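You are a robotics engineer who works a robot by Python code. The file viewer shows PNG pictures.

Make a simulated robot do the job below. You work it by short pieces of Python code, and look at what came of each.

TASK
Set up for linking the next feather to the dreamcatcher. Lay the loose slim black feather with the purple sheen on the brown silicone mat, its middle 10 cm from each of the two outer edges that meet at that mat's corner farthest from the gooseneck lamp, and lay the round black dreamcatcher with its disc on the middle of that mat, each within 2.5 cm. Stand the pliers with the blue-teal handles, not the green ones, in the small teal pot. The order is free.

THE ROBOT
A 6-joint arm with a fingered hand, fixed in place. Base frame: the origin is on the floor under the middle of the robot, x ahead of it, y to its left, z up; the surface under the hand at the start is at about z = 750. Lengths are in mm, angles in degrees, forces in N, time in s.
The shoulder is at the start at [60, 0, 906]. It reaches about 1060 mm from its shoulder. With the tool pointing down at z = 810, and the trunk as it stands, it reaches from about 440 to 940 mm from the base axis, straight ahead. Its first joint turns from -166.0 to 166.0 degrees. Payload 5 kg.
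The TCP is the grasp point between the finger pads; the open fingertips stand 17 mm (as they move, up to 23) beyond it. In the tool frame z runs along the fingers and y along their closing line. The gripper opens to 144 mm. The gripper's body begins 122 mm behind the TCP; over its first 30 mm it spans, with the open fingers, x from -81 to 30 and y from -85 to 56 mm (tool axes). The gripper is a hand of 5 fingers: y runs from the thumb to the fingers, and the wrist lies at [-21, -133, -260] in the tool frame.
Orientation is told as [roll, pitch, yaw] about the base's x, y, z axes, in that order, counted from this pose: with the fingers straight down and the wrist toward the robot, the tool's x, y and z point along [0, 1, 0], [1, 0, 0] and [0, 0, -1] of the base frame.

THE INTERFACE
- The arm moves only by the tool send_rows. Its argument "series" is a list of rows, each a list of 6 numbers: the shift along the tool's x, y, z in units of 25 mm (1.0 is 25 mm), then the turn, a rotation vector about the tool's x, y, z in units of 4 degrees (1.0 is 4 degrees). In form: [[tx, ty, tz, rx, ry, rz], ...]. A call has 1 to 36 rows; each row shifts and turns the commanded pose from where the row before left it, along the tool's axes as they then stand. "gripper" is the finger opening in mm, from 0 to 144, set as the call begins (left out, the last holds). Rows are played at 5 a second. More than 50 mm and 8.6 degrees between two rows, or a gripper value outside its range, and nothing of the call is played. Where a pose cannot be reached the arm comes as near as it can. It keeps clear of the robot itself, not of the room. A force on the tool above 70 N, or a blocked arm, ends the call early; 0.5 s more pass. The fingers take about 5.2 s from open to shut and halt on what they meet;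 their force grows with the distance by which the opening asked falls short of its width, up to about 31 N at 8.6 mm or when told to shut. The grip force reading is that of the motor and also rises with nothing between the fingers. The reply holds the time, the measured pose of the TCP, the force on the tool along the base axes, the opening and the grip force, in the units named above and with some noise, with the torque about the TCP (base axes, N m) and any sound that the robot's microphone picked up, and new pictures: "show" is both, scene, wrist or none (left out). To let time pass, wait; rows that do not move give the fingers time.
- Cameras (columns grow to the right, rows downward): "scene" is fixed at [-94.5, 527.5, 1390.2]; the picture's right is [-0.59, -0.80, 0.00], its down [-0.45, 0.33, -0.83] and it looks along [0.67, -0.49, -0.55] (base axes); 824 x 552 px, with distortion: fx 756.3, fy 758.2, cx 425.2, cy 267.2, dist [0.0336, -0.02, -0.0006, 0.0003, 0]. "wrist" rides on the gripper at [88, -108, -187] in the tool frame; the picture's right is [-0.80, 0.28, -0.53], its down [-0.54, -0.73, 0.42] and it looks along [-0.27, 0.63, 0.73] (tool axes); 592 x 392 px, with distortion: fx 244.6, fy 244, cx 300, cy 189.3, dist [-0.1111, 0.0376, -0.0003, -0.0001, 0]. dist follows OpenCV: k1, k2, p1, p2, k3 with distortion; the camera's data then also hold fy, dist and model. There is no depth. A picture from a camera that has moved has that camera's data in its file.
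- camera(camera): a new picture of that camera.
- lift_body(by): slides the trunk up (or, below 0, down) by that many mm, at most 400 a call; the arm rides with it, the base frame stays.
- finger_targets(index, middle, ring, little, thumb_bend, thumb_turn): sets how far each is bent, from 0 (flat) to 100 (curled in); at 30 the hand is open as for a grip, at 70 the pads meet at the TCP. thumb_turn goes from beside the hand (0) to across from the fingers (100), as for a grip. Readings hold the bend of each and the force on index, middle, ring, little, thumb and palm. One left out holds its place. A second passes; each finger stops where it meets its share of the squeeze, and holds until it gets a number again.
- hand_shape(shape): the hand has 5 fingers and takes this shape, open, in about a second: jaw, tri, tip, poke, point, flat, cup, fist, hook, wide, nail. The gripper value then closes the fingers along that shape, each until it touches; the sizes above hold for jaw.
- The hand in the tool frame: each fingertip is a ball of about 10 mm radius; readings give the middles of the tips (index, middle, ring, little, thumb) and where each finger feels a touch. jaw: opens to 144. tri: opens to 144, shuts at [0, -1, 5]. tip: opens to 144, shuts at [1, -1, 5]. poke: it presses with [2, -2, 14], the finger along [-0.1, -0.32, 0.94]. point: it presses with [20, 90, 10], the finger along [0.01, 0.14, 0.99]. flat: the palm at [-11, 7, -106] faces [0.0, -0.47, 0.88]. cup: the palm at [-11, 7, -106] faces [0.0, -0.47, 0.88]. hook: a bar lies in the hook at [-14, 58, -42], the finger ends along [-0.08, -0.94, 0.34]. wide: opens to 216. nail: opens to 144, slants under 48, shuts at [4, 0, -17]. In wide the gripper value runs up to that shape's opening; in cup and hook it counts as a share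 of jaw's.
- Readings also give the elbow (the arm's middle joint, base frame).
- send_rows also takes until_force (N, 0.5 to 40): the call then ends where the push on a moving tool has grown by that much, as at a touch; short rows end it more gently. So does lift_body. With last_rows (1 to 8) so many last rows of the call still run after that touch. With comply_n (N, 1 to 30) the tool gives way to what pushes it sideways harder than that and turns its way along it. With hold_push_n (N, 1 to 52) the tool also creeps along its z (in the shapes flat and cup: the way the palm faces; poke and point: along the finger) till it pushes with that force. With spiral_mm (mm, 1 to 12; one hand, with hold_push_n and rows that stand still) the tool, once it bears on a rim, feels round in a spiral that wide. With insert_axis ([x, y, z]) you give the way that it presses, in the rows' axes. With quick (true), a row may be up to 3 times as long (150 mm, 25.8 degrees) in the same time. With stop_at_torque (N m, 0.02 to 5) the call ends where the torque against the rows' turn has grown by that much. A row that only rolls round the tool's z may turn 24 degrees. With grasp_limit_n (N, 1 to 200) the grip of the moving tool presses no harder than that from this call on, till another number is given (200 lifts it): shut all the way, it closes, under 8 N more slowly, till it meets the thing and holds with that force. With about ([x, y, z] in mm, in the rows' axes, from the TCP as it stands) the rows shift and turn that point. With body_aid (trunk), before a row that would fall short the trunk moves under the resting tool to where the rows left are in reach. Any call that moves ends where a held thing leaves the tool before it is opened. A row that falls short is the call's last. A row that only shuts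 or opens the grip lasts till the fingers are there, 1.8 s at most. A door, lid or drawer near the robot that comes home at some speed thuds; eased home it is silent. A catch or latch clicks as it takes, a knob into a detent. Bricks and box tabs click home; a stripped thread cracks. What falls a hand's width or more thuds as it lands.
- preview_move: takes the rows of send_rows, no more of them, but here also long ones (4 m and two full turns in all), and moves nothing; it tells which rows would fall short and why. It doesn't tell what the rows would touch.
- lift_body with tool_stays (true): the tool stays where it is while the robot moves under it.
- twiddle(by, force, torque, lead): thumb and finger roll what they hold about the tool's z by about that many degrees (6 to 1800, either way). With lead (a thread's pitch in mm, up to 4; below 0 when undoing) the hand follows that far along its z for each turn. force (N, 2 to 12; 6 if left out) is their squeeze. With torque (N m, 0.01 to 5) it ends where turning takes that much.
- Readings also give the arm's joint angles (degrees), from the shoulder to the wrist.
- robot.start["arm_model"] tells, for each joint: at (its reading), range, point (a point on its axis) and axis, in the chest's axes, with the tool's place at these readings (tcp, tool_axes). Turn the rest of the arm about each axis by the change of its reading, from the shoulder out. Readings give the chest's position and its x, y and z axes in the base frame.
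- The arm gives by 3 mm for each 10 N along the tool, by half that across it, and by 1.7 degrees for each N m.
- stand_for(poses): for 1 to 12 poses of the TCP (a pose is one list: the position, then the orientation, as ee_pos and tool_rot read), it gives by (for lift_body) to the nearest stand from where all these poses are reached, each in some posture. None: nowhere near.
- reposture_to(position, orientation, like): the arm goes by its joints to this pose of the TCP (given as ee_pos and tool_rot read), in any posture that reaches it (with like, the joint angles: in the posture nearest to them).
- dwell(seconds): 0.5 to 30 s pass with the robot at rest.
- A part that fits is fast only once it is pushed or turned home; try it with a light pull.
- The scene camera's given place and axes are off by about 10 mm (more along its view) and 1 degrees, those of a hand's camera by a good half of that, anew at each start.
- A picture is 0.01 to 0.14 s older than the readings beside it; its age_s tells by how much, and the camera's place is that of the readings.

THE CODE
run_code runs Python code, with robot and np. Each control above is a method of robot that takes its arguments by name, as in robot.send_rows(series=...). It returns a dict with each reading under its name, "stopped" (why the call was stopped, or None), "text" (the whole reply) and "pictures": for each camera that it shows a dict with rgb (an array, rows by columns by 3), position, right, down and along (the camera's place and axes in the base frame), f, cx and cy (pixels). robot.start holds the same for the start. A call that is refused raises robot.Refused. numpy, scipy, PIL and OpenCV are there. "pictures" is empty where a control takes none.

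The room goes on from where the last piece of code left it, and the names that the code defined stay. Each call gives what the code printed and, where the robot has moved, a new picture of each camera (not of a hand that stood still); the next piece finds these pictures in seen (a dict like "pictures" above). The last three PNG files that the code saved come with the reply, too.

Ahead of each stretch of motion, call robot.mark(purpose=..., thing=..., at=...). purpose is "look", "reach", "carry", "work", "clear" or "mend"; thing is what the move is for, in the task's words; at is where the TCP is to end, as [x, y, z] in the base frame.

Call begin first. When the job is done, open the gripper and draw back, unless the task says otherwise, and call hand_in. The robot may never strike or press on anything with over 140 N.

Request:
begin()

```text
The code runs in /workdir/runs/start0.
clock: 0.0
ee_pos: [496.2, 211.6, 1048.7]
tool_rot: [0.0, 0.0, 0.0]
wrist_force: [-0.3, -0.5, 0.6]
ft_torque: [-0.02, -0.01, 0.02]
finger_gap: 143.8
grip_force: 0.1
shape: jaw
bend: [30.0, 30.0, 30.0, 30.0, 30.0, 97.0]
finger forces: [0.0, 0.0, 0.1, 0.0, 0.0, 0.0]
fingertips: [[9.3, 81.7, 4.9], [-15.5, 81.8, 5.1], [-39.2, 83.2, 0.2], [-61.6, 80.0, -25.7], [-0.1, -83.4, 2.8]]
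joint angles: [-31.9, -14.8, 0.0, 103.1, -41.2, 71.6, 17.4]
elbow: [16.2, -29.7, 1258.5]
trunk travel left (down, up): [-315.0, 275.0]
chest position: [-0.2, 2.1, 905.1]
chest axes: [[1.0, 0.0004, -0.0003], [-0.0004, 1.0, -0.0008], [0.0003, 0.0008, 1.0]]
at 0 s; pictures: scene, wrist
```

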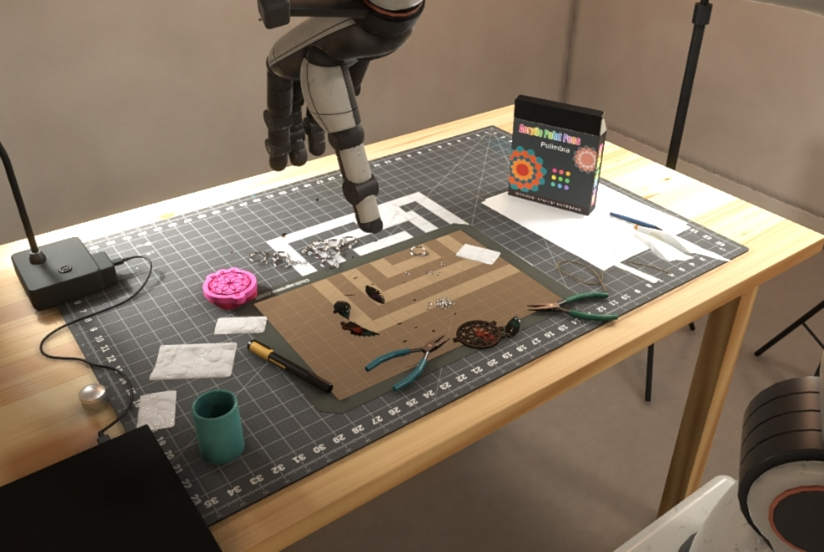

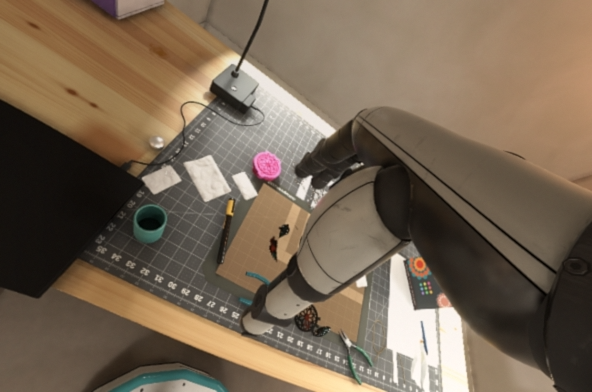

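```python
import cv2, json
from PIL import Image
S=robot.start
print(S.keys())
print(S['arm_model'])
for k,p in S['pictures'].items():
    print(k,{a:b for a,b in p.items() if a!='rgb'})
sc=S['pictures']['scene']; wr=S['pictures']['wrist']
def crop(p,box,s,name):
    im=p['rgb'] if isinstance(p,dict) else p
    x0,y0,x1,y1=box
    c=cv2.resize(np.ascontiguousarray(im[y0:y1,x0:x1]).astype(np.uint8),None,fx=s,fy=s,interpolation=cv2.INTER_CUBIC)
    Image.fromarray(c).save(name)
crop(sc,(230,210,640,430),3,'a.png')
crop(sc,(310,270,410,350),10,'b.png')
crop(wr,(190,170,400,390),5,'c.png')
```

```text
dict_keys(['stopped', 'text', 'clock', 'ee_pos', 'tool_rot', 'wrist_force', 'ft_torque', 'finger_gap', 'grip_force', 'shape', 'bend', 'finger forces', 'fingertips', 'joint angles', 'elbow', 'trunk travel left (down, up)', 'chest position', 'chest axes', 'pictures', 'arm_model'])
{'at': [-31.9, -14.84, 0.0, 103.15, -41.17, 71.56, 17.37], 'range': [[-164.0, 164.0], [-84.0, 118.0], [0.0, 0.0], [2.0, 147.0], [-164.0, 164.0], [-164.0, 164.0], [-172.0, 172.0]], 'point': [[59.8, -0.6, -171.4], [59.7, -0.7, 0.3], [36.6, -15.2, 102.8], [14.8, -28.9, 352.2], [125.2, 39.9, 395.3], [362.0, 187.2, 403.7], [404.1, 187.3, 347.8]], 'axis': [[0.0003, 0.0008, -1.0], [-0.5285, 0.849, 0.0005], [0.0, 0.0, 0.0], [-0.5285, 0.849, 0.0005], [0.8486, 0.5282, 0.0301], [0.0944, 0.8269, -0.5544], [0.6022, 0.0008, -0.7984]], 'slides': [False, False, False, False, False, False, False], 'tcp': [495.4, 208.8, 143.5], 'tool_axes': [[-0.0004, 1.0, 0.0007], [1.0, 0.0004, 0.0005], [0.0005, 0.0007, -1.0]]}
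scene {'position': array([ -94.5,  527.5, 1390.2]), 'right': array([-0.5934, -0.8049,  0.    ]), 'down': array([-0.4451,  0.3281, -0.8332]), 'along': array([ 0.6707, -0.4944, -0.5529]), 'f': 756.3, 'cx': 425.2, 'cy': 267.2, 'fy': 758.2, 'dist': array([ 0.0336, -0.02  , -0.0006,  0.0003,  0.    ]), 'model': 'radial', 'age_s': 0.029}
wrist {'position': array([ 386.8,  298. , 1234.1]), 'right': array([ 0.285 , -0.7956,  0.5346]), 'down': array([-0.725 , -0.5437, -0.4227]), 'along': array([ 0.6271, -0.2671, -0.7317]), 'f': 244.6, 'cx': 300.0, 'cy': 189.3, 'fy': 244.0, 'dist': array([-1.111e-01,  3.760e-02, -3.000e-04, -1.000e-04,  0.000e+00]), 'model': 'radial', 'age_s': 0.036}
at 0 s; pictures: a.png, b.png, c.png
```

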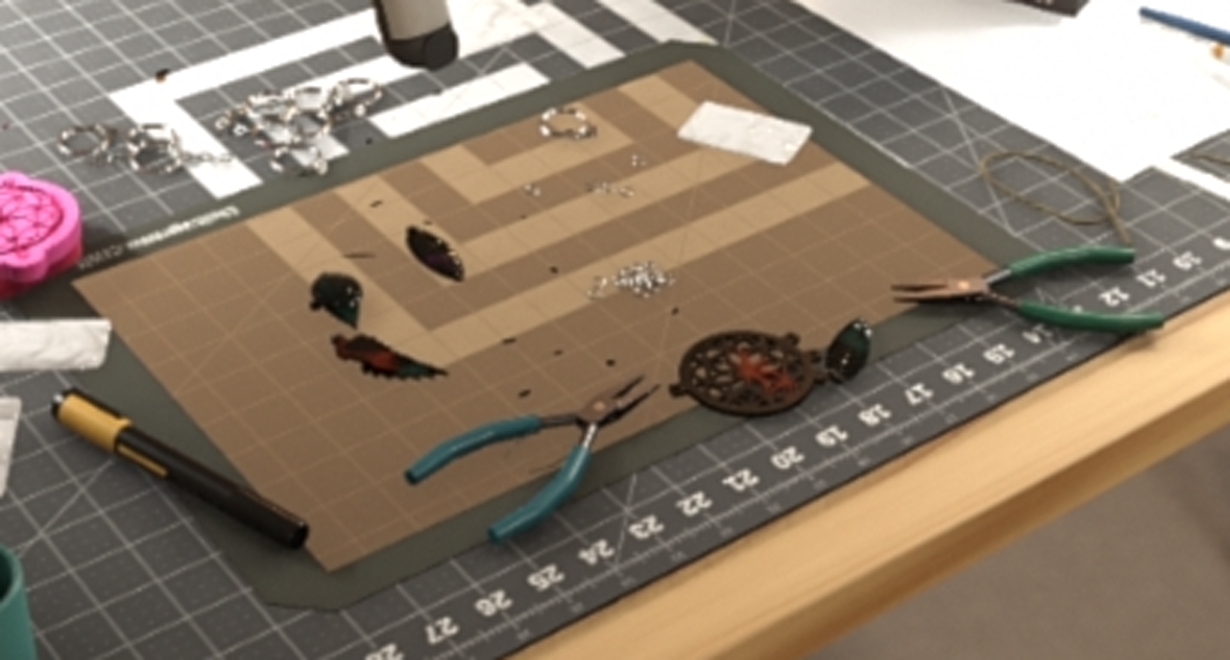

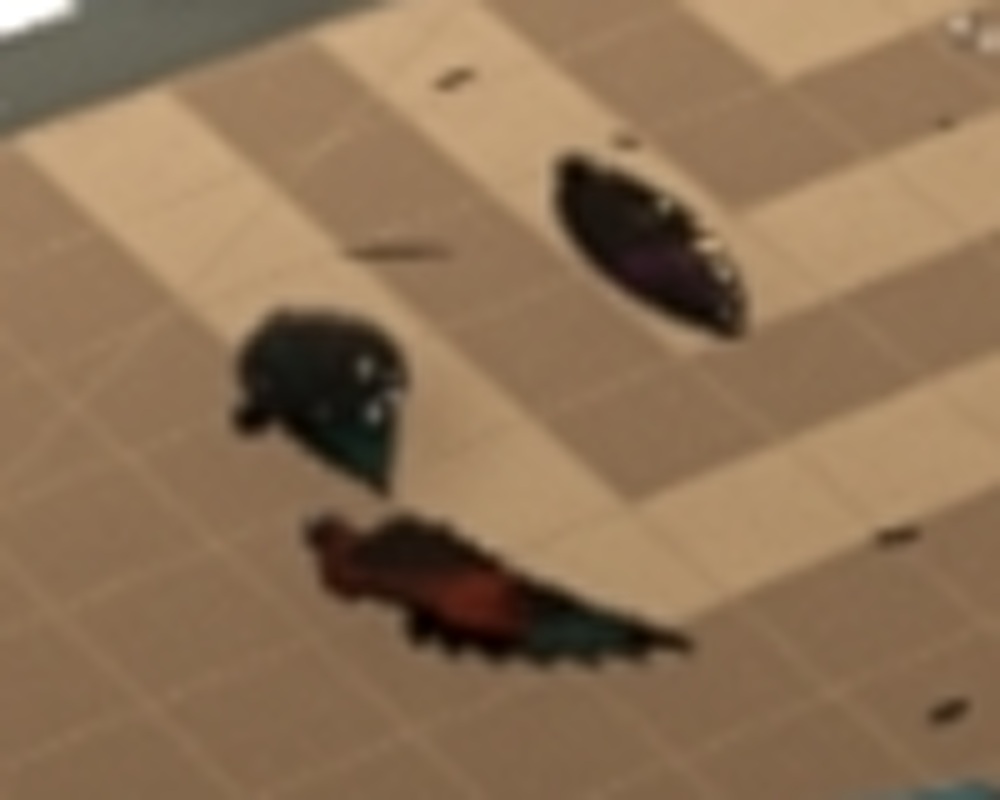

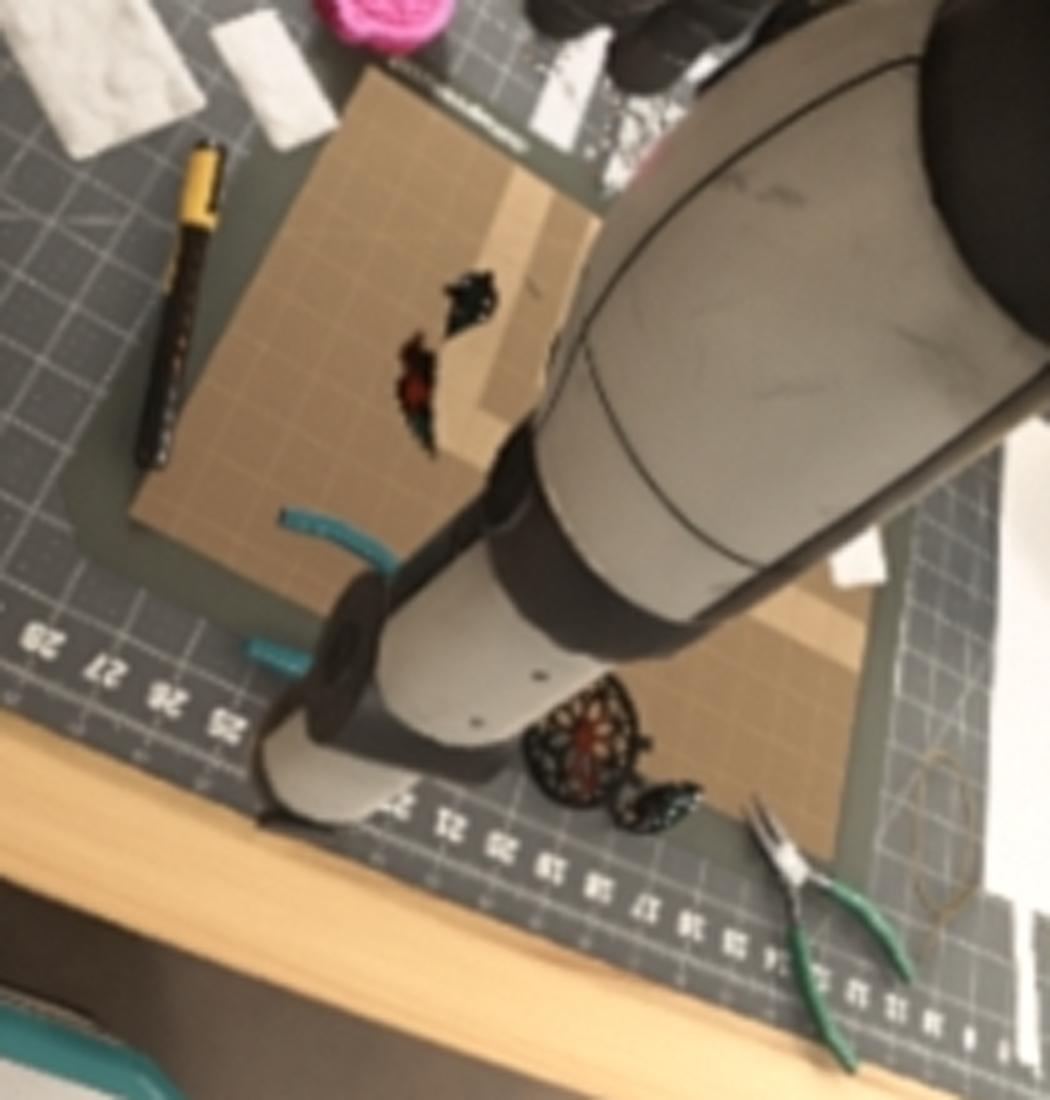

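```python
def Kd(p):
    return np.array([[p['f'],0,p['cx']],[0,p.get('fy',p['f']),p['cy']],[0,0,1.]]), np.array(p['dist'],float)
def Rc(p):
    R=np.array([p['right'],p['down'],p['along']],float)
    u,s,vt=np.linalg.svd(R); return u@vt
def proj(p,P):
    P=np.atleast_2d(np.array(P,float)); K,d=Kd(p)
    X=(P-p['position'])@Rc(p).T
    x=X[:,0]/X[:,2]; y=X[:,1]/X[:,2]; r2=x*x+y*y
    k=1+d[0]*r2+d[1]*r2**2+d[4]*r2**3
    xd=x*k+2*d[2]*x*y+d[3]*(r2+2*x*x); yd=y*k+d[2]*(r2+2*y*y)+2*d[3]*x*y
    out=np.c_[K[0,0]*xd+K[0,2],K[1,1]*yd+K[1,2]]
    out[X[:,2]<=1]=-1e4
    return out
def ray(p,uv):
    K,d=Kd(p)
    n=cv2.undistortPointsIter(np.array(uv,float).reshape(-1,1,2),K,d,None,None,(cv2.TERM_CRITERIA_COUNT|cv2.TERM_CRITERIA_EPS,100,1e-9)).reshape(-1,2)
    v=np.c_[n,np.ones(len(n))]@Rc(p)
    return v/np.linalg.norm(v,axis=1,keepdims=True)
def hit(p,uv,z):
    v=ray(p,uv); t=(z-p['position'][2])/v[:,2]
    return p['position']+v*t[:,None]
def tri(obs):
    A=np.zeros((3,3));b=np.zeros(3)
    for p,uv in obs:
        v=ray(p,uv)[0]; M=np.eye(3)-np.outer(v,v); A+=M; b+=M@p['position']
    X=np.linalg.solve(A,b)
    return X,[float(np.linalg.norm(np.cross(X-p['position'],ray(p,uv)[0]))) for p,uv in obs]
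def ortho(p,xr,yr,z,s,name=None,grid=50):
    # up = +x, left = +y
    xs=np.arange(xr[1],xr[0],-1/s); ys=np.arange(yr[1],yr[0],-1/s)
    Y,X=np.meshgrid(ys,xs)
    uv=proj(p,np.c_[X.ravel(),Y.ravel(),np.full(X.size,z)]).astype(np.float32)
    im=cv2.remap(np.ascontiguousarray(p['rgb']).astype(np.uint8),uv[:,0].reshape(X.shape),uv[:,1].reshape(X.shape),cv2.INTER_CUBIC)
    if grid:
        ov=im.copy()
        for x in range(int(np.ceil(xr[0]/grid)*grid),int(xr[1])+1,grid):
            r=int(round((xr[1]-x)*s)); cv2.line(ov,(0,r),(im.shape[1],r),(0,255,255),1)
        for y in range(int(np.ceil(yr[0]/grid)*grid),int(yr[1])+1,grid):
            c=int(round((yr[1]-y)*s)); cv2.line(ov,(c,0),(c,im.shape[0]),(0,255,255),1)
        im=cv2.addWeighted(ov,0.3,im,0.7,0)
        for x in range(int(np.ceil(xr[0]/grid)*grid),int(xr[1])+1,grid):
            r=int(round((xr[1]-x)*s)); cv2.putText(im,str(x),(2,r-2),0,0.45,(255,255,0),1)
        for y in range(int(np.ceil(yr[0]/grid)*grid),int(yr[1])+1,grid):
            c=int(round((yr[1]-y)*s)); cv2.putText(im,str(y),(c+2,12),0,0.45,(255,255,0),1)
    if name: Image.fromarray(im).save(name)
    return im
def avgpic(cam,n=8):
    ps=[robot.camera(camera=cam)['pictures'][cam] for i in range(n)]
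    q=dict(ps[-1]); q['rgb']=np.clip(np.mean([p['rgb'].astype(float) for p in ps],0)+.5,0,255).astype(np.uint8)
    for k in ['position','right','down','along']: q[k]=np.mean([p[k] for p in ps],0)
    return q
sc0=avgpic('scene',6); wr0=avgpic('wrist',6)
ortho(sc0,(300,850),(-400,450),752,1.5,'a.png')
ortho(wr0,(300,850),(-400,450),752,1.5,'b.png')
print(robot.camera(camera='scene')['text'])
```

```text
taken
at 0 s; pictures: a.png, b.png
```

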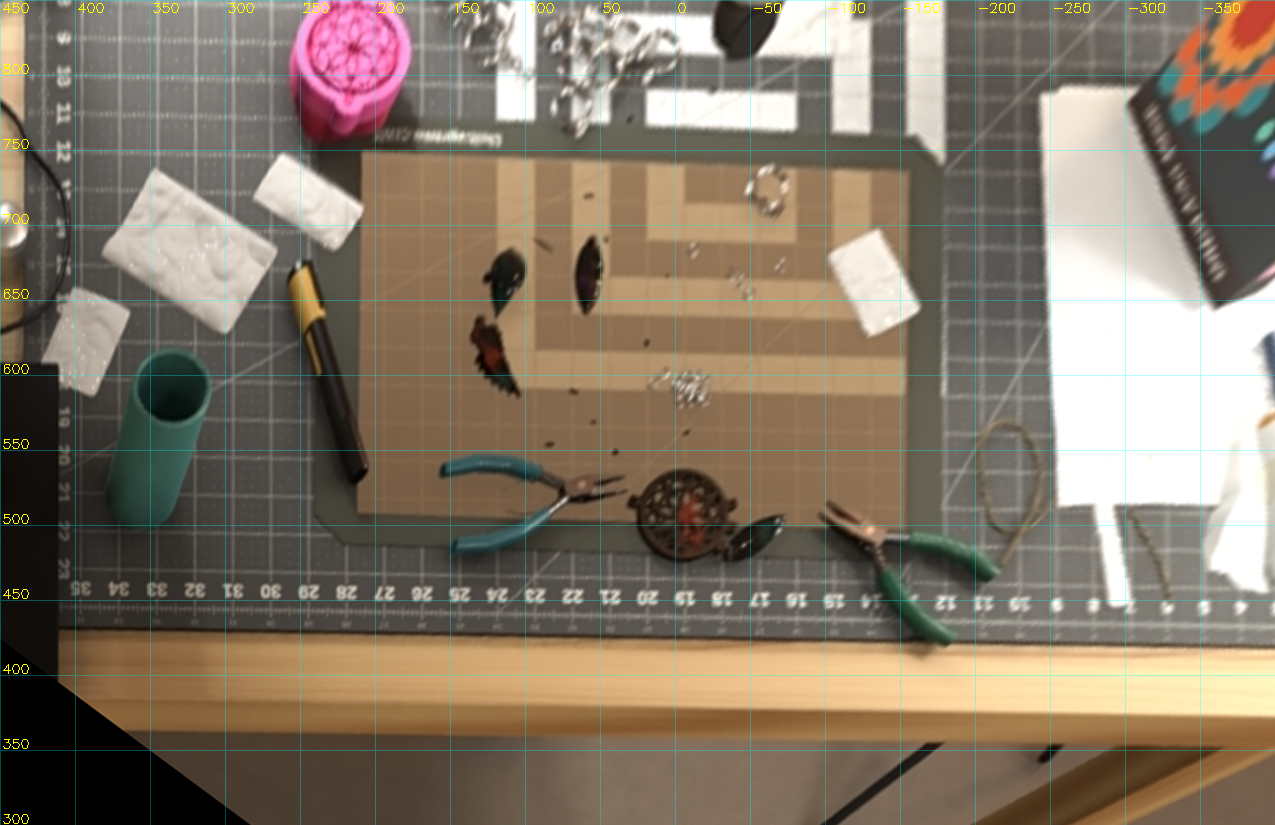

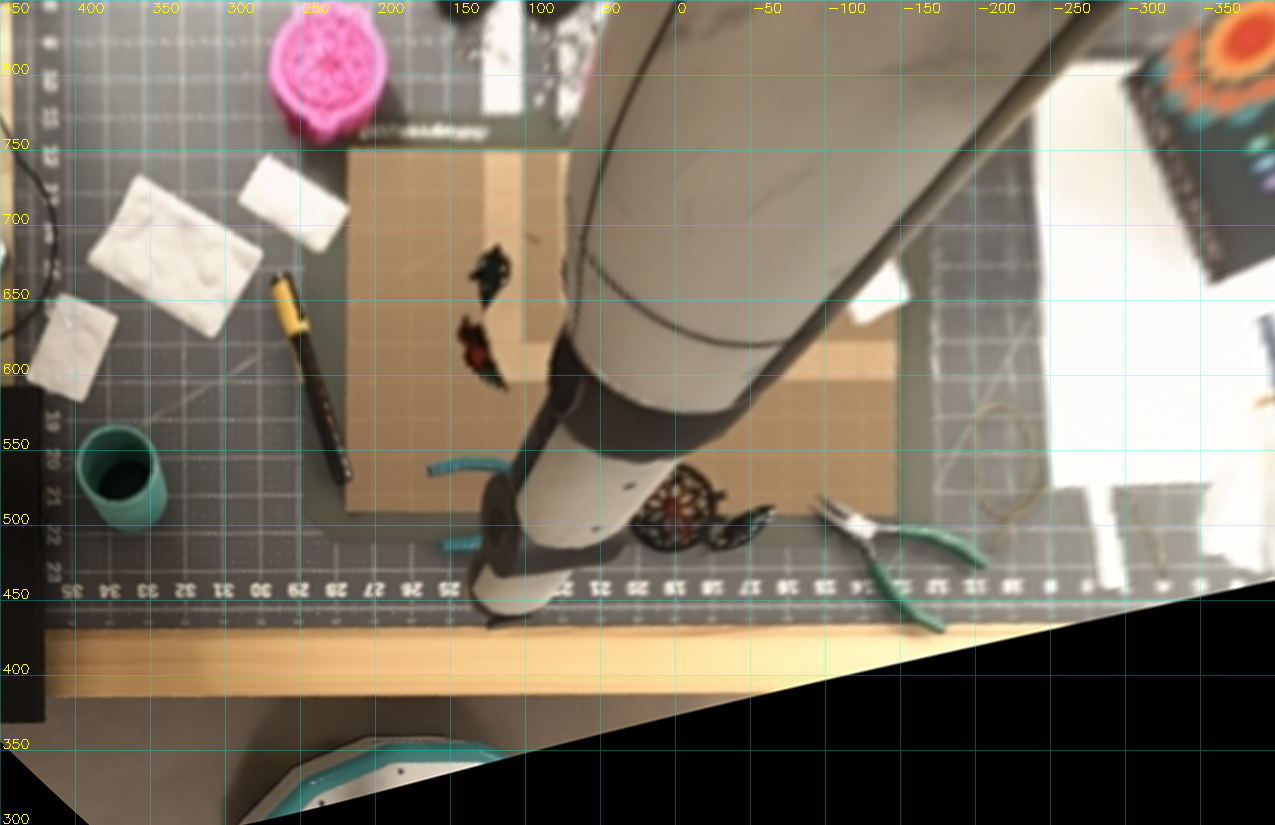

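```python
from scipy.spatial.transform import Rotation as Rot, Slerp
R0=np.array([[0,1,0],[1,0,0],[0,0,-1.]]).T
def RM(rpy): return Rot.from_euler('xyz',rpy,degrees=True).as_matrix()@R0
def RPY(R): return Rot.from_matrix(R@R0.T).as_euler('xyz',degrees=True)
cur={'p':np.array(S['ee_pos'],float),'R':RM(S['tool_rot'])}
def rows_from(poses,p=None,R=None):
    p=cur['p'] if p is None else p; R=cur['R'] if R is None else R
    rows=[]
    for q,Q in poses:
        rows.append(list(R.T@(q-p)/25)+list(np.degrees(Rot.from_matrix(R.T@Q).as_rotvec())/4)); p,R=q,Q
    return [[float(v) for v in r] for r in rows]
def line(p1,R1,step=25,rstep=6,p=None,R=None,ease=True,n=None):
    p=cur['p'] if p is None else p; R=cur['R'] if R is None else R
    p1=np.array(p1,float); rv=Rot.from_matrix(R.T@R1).as_rotvec()
    k=1.5 if ease else 1
    if n is None: n=max(1,int(np.ceil(k*max(np.linalg.norm(p1-p)/step,np.degrees(np.linalg.norm(rv))/rstep))))
    out=[]
    for i in range(1,n+1):
        t=i/n; t=t*t*(3-2*t) if ease else t
        out.append((p+(p1-p)*t,R@Rot.from_rotvec(rv*t).as_matrix()))
    return out
for yaw in (90,-90):
    ps=line([668,62,850],RM([0,0,yaw]),40,8)
    ps+=line([668,62,745],RM([0,0,yaw]),50,8,*ps[-1],ease=False)
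    ps+=line([587,-72,745],RM([0,0,yaw]),50,8,*ps[-1],ease=False)
    ps+=line([508,0,745],RM([0,0,0]),50,30,*ps[-1],ease=False)
    print(yaw,len(ps),robot.preview_move(series=rows_from(ps))['text'])
AM=S['arm_model']
def fk(q,chest=np.array(S['chest position'])):
    T=np.eye(4); pts=[]
    for i in range(7):
        a=np.array(AM['axis'][i]); pt=np.array(AM['point'][i])
        pts.append((T@np.r_[pt,1])[:3]+chest)
        if np.linalg.norm(a)<.5: continue
        R=Rot.from_rotvec(a/np.linalg.norm(a)*np.radians(q[i]-AM['at'][i])).as_matrix()
        M=np.eye(4);M[:3,:3]=R;M[:3,3]=pt-R@pt; T=T@M
    return (T@np.r_[AM['tcp'],1])[:3]+chest, T[:3,:3]@np.array(AM['tool_axes']).T, np.array(pts)
from scipy.optimize import least_squares
def ik(p,R,q0,chest=np.array(S['chest position'])):
    idx=[0,1,3,4,5,6]; lo=np.array(AM['range'])[idx,0]; hi=np.array(AM['range'])[idx,1]
    def f(x):
        q=np.zeros(7);q[idx]=x; a,B,_=fk(q,chest)
        return np.r_[a-p,300*Rot.from_matrix(B@R.T).as_rotvec()]
    r=least_squares(f,np.clip(np.array(q0)[idx],lo+.01,hi-.01),bounds=(lo,hi))
    q=np.zeros(7);q[idx]=r.x; return q,np.linalg.norm(r.fun)
np.set_printoptions(precision=1,suppress=True,linewidth=160)
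for yaw in (90,-90):
    q=S['joint angles']
    ps=line([668,62,850],RM([0,0,yaw]),40,8,n=6)
    ps+=line([668,62,745],RM([0,0,yaw]),150,8,*ps[-1],ease=False)
    ps+=line([587,-72,745],RM([0,0,yaw]),150,8,*ps[-1],ease=False)
    ps+=line([508,0,745],RM([0,0,0]),50,30,*ps[-1],ease=False)
    for p,R in ps:
        q,e=ik(p,R,q); print(yaw,p,RPY(R),q,round(e,1))
```

```text
90 27 every row is in reach
fingertips at the last pose, as now bent (base frame): [[589.0, 7.0, 740.0], [590.0, -18.0, 739.0], [591.0, -41.0, 745.0], [588.0, -63.0, 771.0], [425.0, -2.0, 742.0]]
-90 27 every row is in reach
fingertips at the last pose, as now bent (base frame): [[589.0, 7.0, 740.0], [590.0, -18.0, 739.0], [591.0, -41.0, 745.0], [588.0, -63.0, 771.0], [425.0, -2.0, 742.0]]
90 [ 508.9  200.5 1034. ] [0.  0.  6.7] [-27.  -14.7   0.  105.1 -32.4  64.9   7.3] 0.0
90 [540.7 172.8 997.2] [ 0.   0.  23.3] [-15.1 -11.4   0.  107.2  -8.2  55.7 -25.9] 0.0
90 [582.1 136.8 949.4] [ 0.  0. 45.] [ -3.4  -0.6   0.  103.1  13.8  61.2 -71.5] 0.0
90 [623.5 100.8 901.5] [ 0.   0.  66.7] [   3.4   14.5    0.    91.6   16.8   77.  -105.7] 0.0
90 [655.3  73.1 864.7] [ 0.   0.  83.3] [   6.    27.8    0.    78.2   10.8   91.8 -126.5] 0.0
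90 [668.  62. 850.] [ 0.  0. 90.] [   6.6   33.5    0.    71.6    7.    98.4 -134.4] 0.0
90 [668.  62. 745.] [ 0.  0. 90.] [   6.6   38.6    0.    78.6   13.8   85.9 -136.9] 0.0
90 [627.5  -5.  745. ] [ 0.  0. 90.] [  13.3   34.1    0.    85.9   11.8   87.8 -144.3] 0.0
90 [587. -72. 745.] [ 0.  0. 90.] [  20.6   31.2    0.    90.5    8.5   90.8 -151.8] 0.0
90 [560.7 -48.  745. ] [ 0.  0. 60.] [  21.2   17.1    0.   111.7   28.9   64.5 -127.6] 0.0
90 [534.3 -24.  745. ] [ 0.  0. 30.] [  16.6    3.3    0.   129.7   45.7   37.3 -100.5] 0.0
90 [508.   0. 745.] [0. 0. 0.] [  4.1  -7.4   0.  141.3  12.1  11.1 -20.8] 0.0
-90 [ 508.9  200.5 1034. ] [ 0.   0.  -6.7] [-31.6 -13.    0.  103.5 -45.2  72.2  24.9] 0.0
-90 [540.7 172.8 997.2] [  0.    0.  -23.3] [-30.3  -7.3   0.  103.3 -53.8  75.5  41.8] 0.0
-90 [582.1 136.8 949.4] [  0.   0. -45.] [-27.5   2.8   0.   99.3 -61.5  82.8  59.5] 0.0
-90 [623.5 100.8 901.5] [  0.    0.  -66.7] [-23.5  15.2   0.   90.7 -65.7  92.5  72.2] 0.0
-90 [655.3  73.1 864.7] [  0.    0.  -83.3] [-19.8  26.    0.   80.8 -67.6 101.6  79. ] 0.0
-90 [668.  62. 850.] [  0.   0. -90.] [-18.3  30.7   0.   75.9 -68.4 105.7  80.9] 0.0
-90 [668.  62. 745.] [  0.   0. -90.] [-18.3  36.1   0.   82.7 -63.4  92.4  93.9] 0.0
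-90 [627.5  -5.  745. ] [  0.   0. -90.] [-13.1  27.6   0.   96.2 -62.6  83.8  96.7] 0.0
-90 [587. -72. 745.] [  0.   0. -90.] [ -6.8  20.4   0.  107.  -62.9  76.2  97.7] 0.0
-90 [560.7 -48.  745. ] [  0.   0. -60.] [ -7.6   8.1   0.  123.9 -65.6  52.8  90.4] 0.0
-90 [534.3 -24.  745. ] [  0.   0. -30.] [ -3.8  -2.2   0.  135.9 -62.4  27.8  73.8] 0.0
-90 [508.   0. 745.] [0. 0. 0.] [  4.1  -7.4   0.  141.3  12.1  11.1 -20.8] 0.0
at 0 s; pictures: scene, wrist
```

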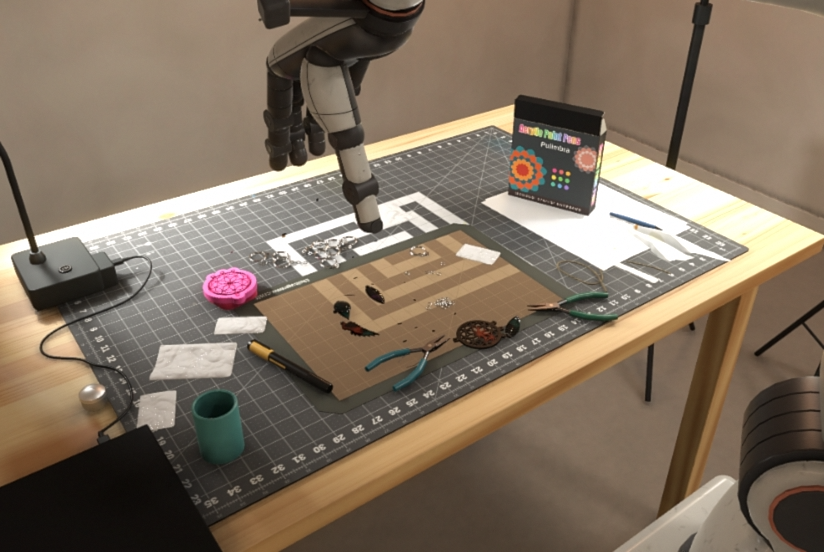

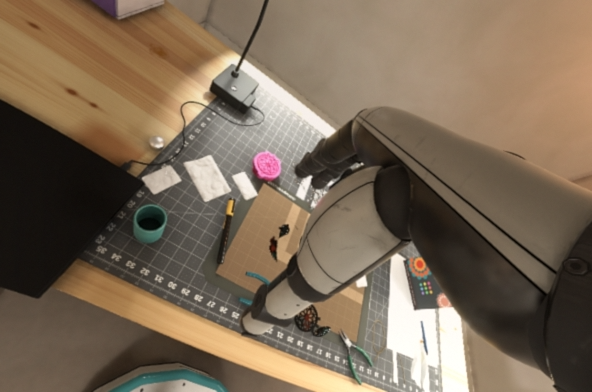

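```python
LOG=[]
def go(poses,show=None,verbose=True,**kw):
    rows=rows_from(poses)
    if show: kw['show']=show
    r=robot.send_rows(series=rows,**kw)
    cur['p'],cur['R']=poses[-1]
    if r['stopped'] or 'hold_push_n' in kw or 'until_force' in kw:
        cur['p']=np.array(r['ee_pos'],float); cur['R']=RM(r['tool_rot'])
    LOG.append(r)
    if verbose: print(r['text'])
    return r
robot.mark(purpose='reach',thing='slim black feather with the purple sheen',at=[668,62,810])
r=robot.hand_shape(shape='nail'); print(r['text'])
r=go(line([668,62,810],RM([0,0,88]),35,7.5),gripper=32)
sc1=avgpic('scene',6); wr1=avgpic('wrist',6); st1=r
```

```text
clock: 0.9
ee_pos: [495.9, 211.3, 1048.9]
tool_rot: [-0.1, 0.0, 0.0]
wrist_force: [0.4, 1.3, 0.1]
ft_torque: [0.01, -0.01, 0.01]
finger_gap: 139.9
grip_force: 0.0
shape: nail
bend: [32.0, 90.0, 94.0, 92.0, 31.0, 97.0]
finger forces: [0.0, 0.0, 0.1, 0.0, 0.0, 0.0]
fingertips: [[0.6, 75.9, 5.8], [-13.0, -5.2, -60.5], [-35.8, -9.6, -75.1], [-51.4, -12.3, -79.2], [-0.1, -83.4, 2.8]]
joint angles: [-32.0, -14.9, 0.0, 103.1, -41.3, 71.7, 17.4]
elbow: [16.2, -29.7, 1258.5]
trunk travel left (down, up): [-315.0, 275.0]
chest position: [-0.2, 2.1, 905.1]
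chest axes: [[1.0, 0.0, -0.0003], [0.0, 1.0, -0.0008], [0.0003, 0.0008, 1.0]]
clock: 5.7
ee_pos: [666.5, 57.3, 811.6]
tool_rot: [0.0, -0.3, 88.0]
wrist_force: [-0.5, -0.1, 0.8]
ft_torque: [0.0, -0.01, 0.05]
finger_gap: 31.2
grip_force: 0.1
shape: nail
bend: [71.0, 93.0, 95.0, 96.0, 48.0, 100.0]
finger forces: [0.0, 0.0, 0.1, 0.0, 0.0, 0.1]
fingertips: [[3.1, 26.7, -15.0], [-12.9, -5.3, -66.8], [-34.9, -10.1, -78.0], [-51.0, -11.5, -87.0], [2.5, -28.2, -18.7]]
joint angles: [7.0, 33.7, 0.0, 76.8, 11.2, 91.5, -133.7]
elbow: [286.8, -27.7, 1180.6]
joints allow a turn about the tool's z of: [70.0, -30.0]
trunk travel left (down, up): [-315.0, 275.0]
chest position: [1.1, 0.1, 905.9]
chest axes: [[1.0, 0.0, -0.0014], [0.0, 1.0, -0.0003], [0.0014, 0.0003, 1.0]]
at 6 s; pictures: scene, wrist
```

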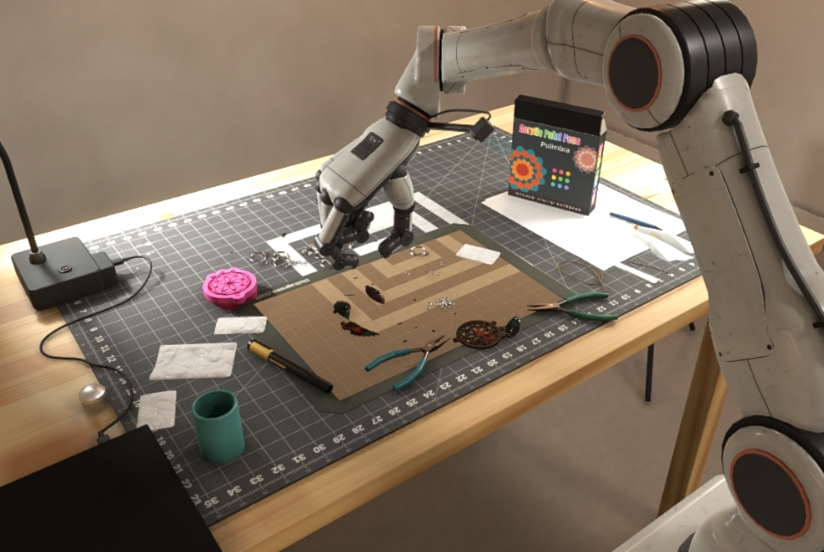

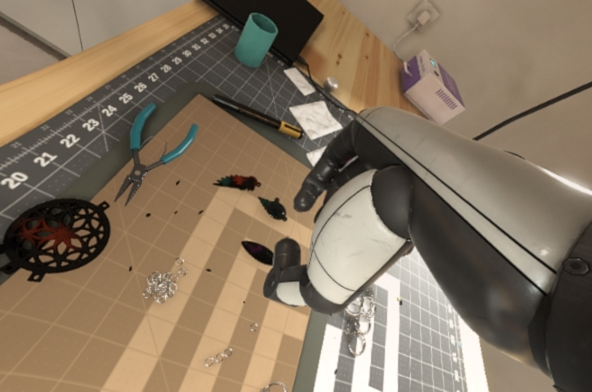

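```python
ortho(wr1,(420,800),(-120,420),752,2.2,'a.png')
crop(wr1,(0,80,330,330),4,'b.png')
crop(sc1,(290,180,450,350),6,'c.png')
print({a:b for a,b in wr1.items() if a!='rgb'})
```

```text
{'position': array([574.6, -46.1, 997.1]), 'right': array([0.8, 0.3, 0.5]), 'down': array([ 0.5, -0.7, -0.4]), 'along': array([ 0.3,  0.6, -0.7]), 'f': 244.6, 'cx': 300.0, 'cy': 189.3, 'fy': 244.0, 'dist': array([-0.1,  0. , -0. , -0. ,  0. ]), 'model': 'radial', 'age_s': 0.025}
at 6 s; pictures: a.png, b.png, c.png
```

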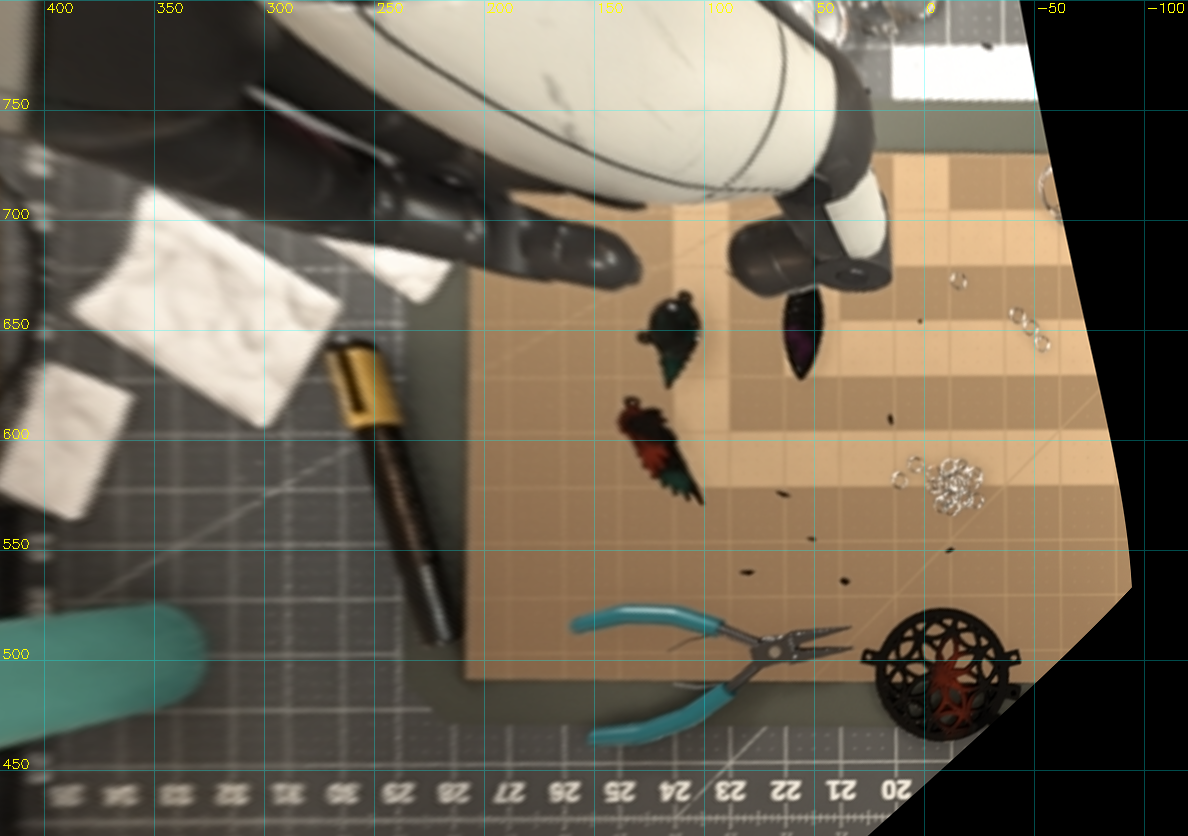

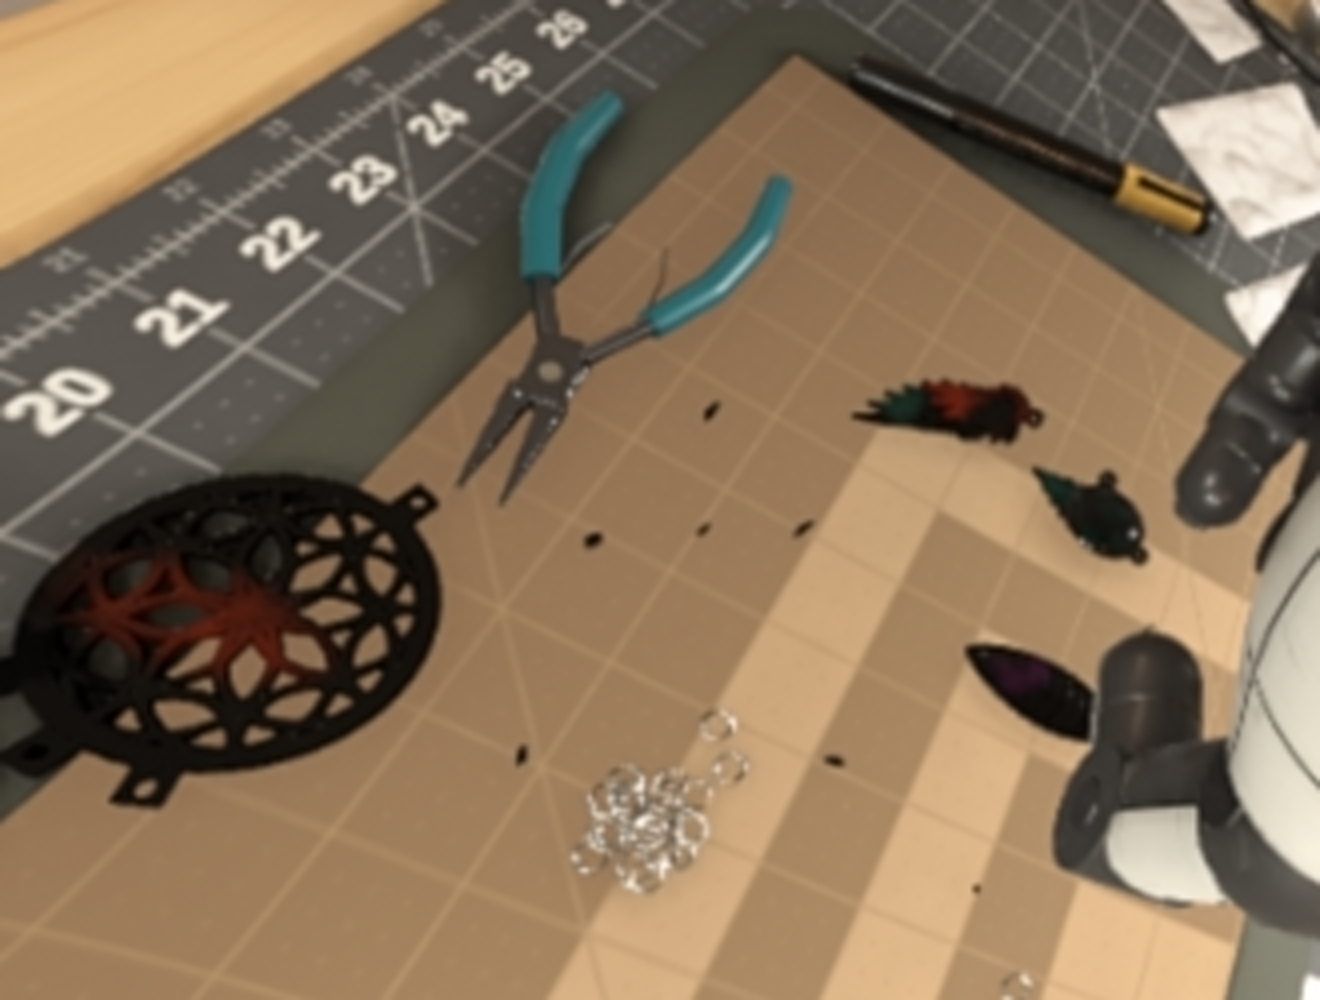

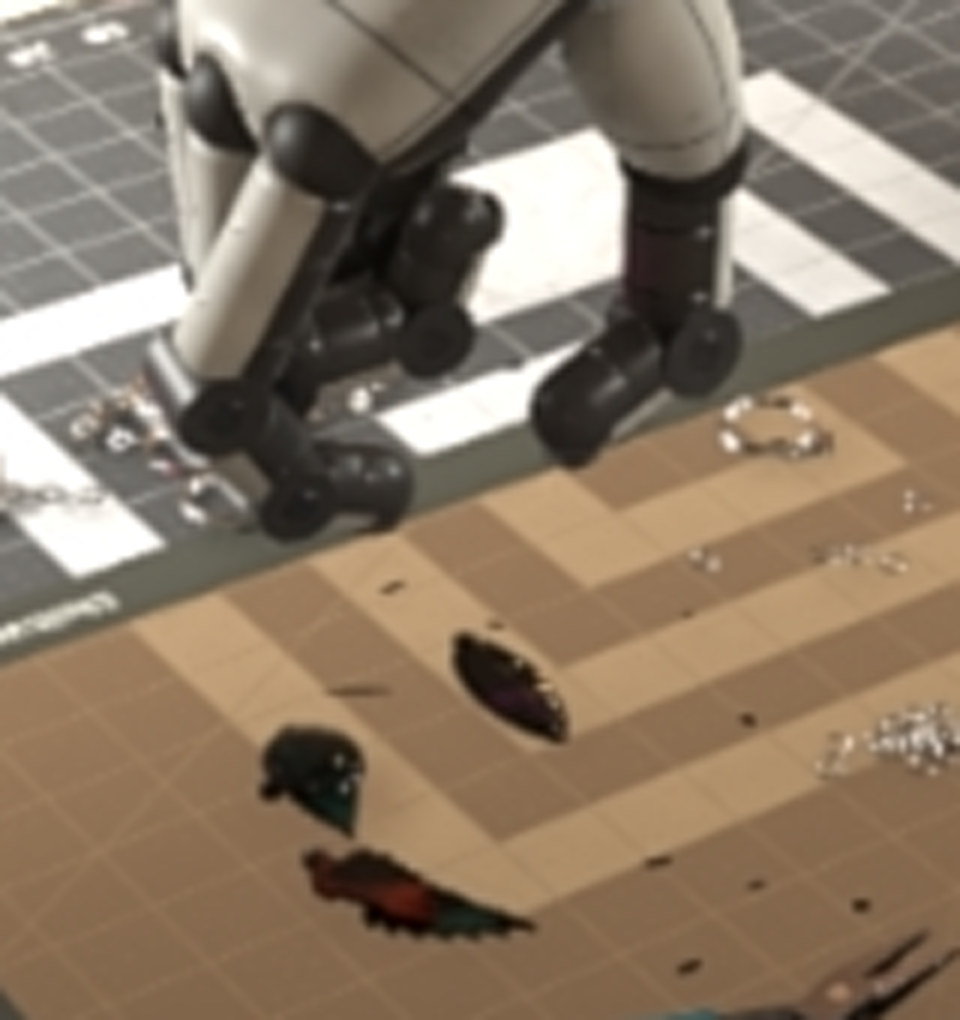

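```python
np.set_printoptions(precision=2,suppress=True,linewidth=160)
def corr(p,d):
    q=dict(p); R=Rc(p)
    q['position']=np.array(p['position'])+R.T@d[:3]
    R2=Rot.from_rotvec(np.radians(d[3:6])).as_matrix()@R
    q['right'],q['down'],q['along']=R2
    return q
def gray(p):
    return cv2.cvtColor(p,cv2.COLOR_RGB2GRAY).astype(np.float32)
def match(pa,Pa,pb,Pb,half=14,srch=10,s=2):
    A=gray(ortho(pa,(Pa[0]-half,Pa[0]+half),(Pa[1]-half,Pa[1]+half),Pa[2],s,grid=0))
    h=half+srch
    B=gray(ortho(pb,(Pb[0]-h,Pb[0]+h),(Pb[1]-h,Pb[1]+h),Pb[2],s,grid=0))
    A=cv2.GaussianBlur(A,(0,0),1.2);B=cv2.GaussianBlur(B,(0,0),1.2)
    M=cv2.matchTemplate(B,A,cv2.TM_CCOEFF_NORMED); i,j=np.unravel_index(M.argmax(),M.shape)
    if i in(0,M.shape[0]-1) or j in (0,M.shape[1]-1): return None,0
    di=.5*(M[i-1,j]-M[i+1,j])/(M[i-1,j]-2*M[i,j]+M[i+1,j]); dj=.5*(M[i,j-1]-M[i,j+1])/(M[i,j-1]-2*M[i,j]+M[i,j+1])
    Q=np.array([Pb[0]+srch-(i+di)/s,Pb[1]+srch-(j+dj)/s,Pb[2]])
    return Q,float(M[i,j])
def o2w(c,r): return [850-r/1.5,450-c/1.5,752]
feat=[o2w(*q) for q in [(358,513),(362,152),(497,156),(535,157),(572,158),(610,159),(648,161),(535,349),(648,240),(795,243),(686,204),(908,170),(905,394),(905,357),(646,343),(550,444),(615,452),(686,433),(574,392),(647,124),(796,128),(496,120),(868,131),(647,91)]]
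nmat=18
for k in range(0,20): feat.append(o2w(82+k*37.55,588+k*0.66))
feat+= [o2w(984,605),o2w(1022,605),o2w(1058,605)]
feat=np.array(feat)
featuv=proj(sc0,feat)
views={'w0':wr0,'w1':wr1}; OBS={}
for nm,off in (('w0',[4,7,0]),('w1',[-14,-4,0])):
    OBS[nm]={}
    for i,P in enumerate(feat):
        o=np.array(off,float); o[0]-=0.02*(P[1]-50)
        Q,c=match(sc0,P,views[nm],P+o,srch=8)
        if c>0.8:
            OBS[nm][i]=proj(views[nm],Q)[0]; print(nm,i,P[:2],Q[:2]-P[:2],round(c,2))
def tips(st): return np.array(st['ee_pos'])+np.array(st['fingertips'])@RM(st['tool_rot']).T
def overlay(p,pts,box,s,name,rad=None):
    x0,y0,x1,y1=box
    c=cv2.resize(np.ascontiguousarray(p['rgb'][y0:y1,x0:x1]).astype(np.uint8),None,fx=s,fy=s,interpolation=cv2.INTER_CUBIC)
    c=(255*(c/255.)**0.7).astype(np.uint8)
    for P in pts:
        u=(proj(p,P)[0]-[x0,y0]+.5)*s-.5; u=tuple(int(round(v)) for v in u)
        cv2.circle(c,u,2,(255,0,0),-1)
        if rad:
            v=np.array(P)-p['position']; v/=np.linalg.norm(v); a=np.cross(v,[0,0.3,1]);a/=np.linalg.norm(a);b=np.cross(v,a)
            t=np.linspace(0,2*np.pi,40); C=(proj(p,P+rad*(np.outer(np.cos(t),a)+np.outer(np.sin(t),b)))-[x0,y0]+.5)*s-.5
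            cv2.polylines(c,[C.round().astype(np.int32)],True,(0,255,0),1)
    if name: Image.fromarray(c).save(name)
    return c
overlay(wr1,tips(st1)[[0,4]],(240,160,360,310),7,'a.png',10)
overlay(sc1,tips(st1)[[0,4]],(300,210,430,290),8,'b.png',10)
overlay(sc0,tips(S),(250,100,400,250),7,'c.png',10);
```

```text
w0 0 [508.   211.33] [1.34 7.76] 0.99
w0 1 [748.67 208.67] [0.88 8.62] 0.96
w0 2 [746.   118.67] [ 4.02 10.14] 0.96
w0 3 [745.33  93.33] [5.26 8.43] 1.0
w0 7 [617.33  93.33] [4.92 8.01] 0.99
w0 12 [ 587.33 -153.33] [10.53  6.08] 0.99
w0 13 [ 612.   -153.33] [10.61  5.72] 0.99
w0 21 [770.   119.33] [4.4  9.35] 0.99
w0 24 [458.   395.33] [-2.06  5.62] 0.98
w0 25 [457.56 370.3 ] [-1.51  5.83] 0.98
w0 26 [457.12 345.27] [-0.91  6.13] 0.98
w0 27 [456.68 320.23] [-0.27  6.29] 0.98
w0 28 [456.24 295.2 ] [0.2  6.43] 0.98
w0 29 [455.8  270.17] [0.79 6.48] 0.99
w0 30 [455.36 245.13] [1.37 6.67] 0.98
w0 31 [454.92 220.1 ] [1.83 6.78] 0.98
w0 32 [454.48 195.07] [2.54 6.78] 0.97
w0 33 [454.04 170.03] [2.88 6.79] 0.98
w0 34 [453.6 145. ] [3.67 6.91] 0.98
w0 38 [451.84  44.87] [5.71 6.71] 0.97
w0 39 [451.4   19.83] [6.45 6.56] 0.97
w0 40 [450.96  -5.2 ] [6.92 6.5 ] 0.97
w0 41 [450.52 -30.23] [7.59 6.42] 0.97
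w0 42 [450.08 -55.27] [8.04 6.2 ] 0.95
w0 43 [449.64 -80.3 ] [8.61 6.06] 0.97
w0 44 [ 446.67 -206.  ] [11.34  5.06] 0.93
w0 45 [ 446.67 -231.33] [11.92  4.58] 0.96
w0 46 [ 446.67 -255.33] [12.46  4.08] 0.98
w1 0 [508.   211.33] [-16.73  -3.45] 0.99
w1 6 [742.67  18.  ] [-11.92  -9.26] 0.95
w1 7 [617.33  93.33] [-12.7   -5.02] 1.0
w1 10 [714.    -7.33] [-10.14  -5.07] 0.99
w1 14 [621.33  19.33] [-11.41  -3.76] 0.97
w1 15 [554.    83.33] [-13.9   -3.69] 0.9
w1 16 [548.67  40.  ] [-12.78  -3.92] 0.93
w1 17 [561.33  -7.33] [-11.45  -4.45] 0.86
w1 18 [588.67  67.33] [-12.88  -3.48] 0.98
w1 19 [767.33  18.67] [-11.2   -4.87] 0.97
w1 23 [789.33  18.67] [-10.68  -3.93] 0.9
w1 24 [458.   395.33] [-19.56  -6.44] 0.93
w1 25 [457.56 370.3 ] [-18.98  -6.23] 0.92
w1 26 [457.12 345.27] [-18.33  -5.78] 0.95
w1 27 [456.68 320.23] [-17.73  -5.59] 0.95
w1 28 [456.24 295.2 ] [-17.08  -5.53] 0.95
w1 29 [455.8  270.17] [-16.47  -5.52] 0.97
w1 30 [455.36 245.13] [-15.87  -5.3 ] 0.98
w1 31 [454.92 220.1 ] [-15.29  -5.32] 0.99
w1 32 [454.48 195.07] [-14.61  -5.39] 0.98
w1 33 [454.04 170.03] [-14.08  -5.39] 0.98
w1 34 [453.6 145. ] [-13.43  -5.39] 0.99
w1 35 [453.16 119.97] [-12.82  -5.41] 0.99
w1 36 [452.72  94.93] [-12.33  -5.45] 0.98
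w1 37 [452.28  69.9 ] [-11.69  -5.46] 0.98
w1 38 [451.84  44.87] [-11.12  -5.68] 0.96
at 6 s; pictures: a.png, b.png, c.png
```

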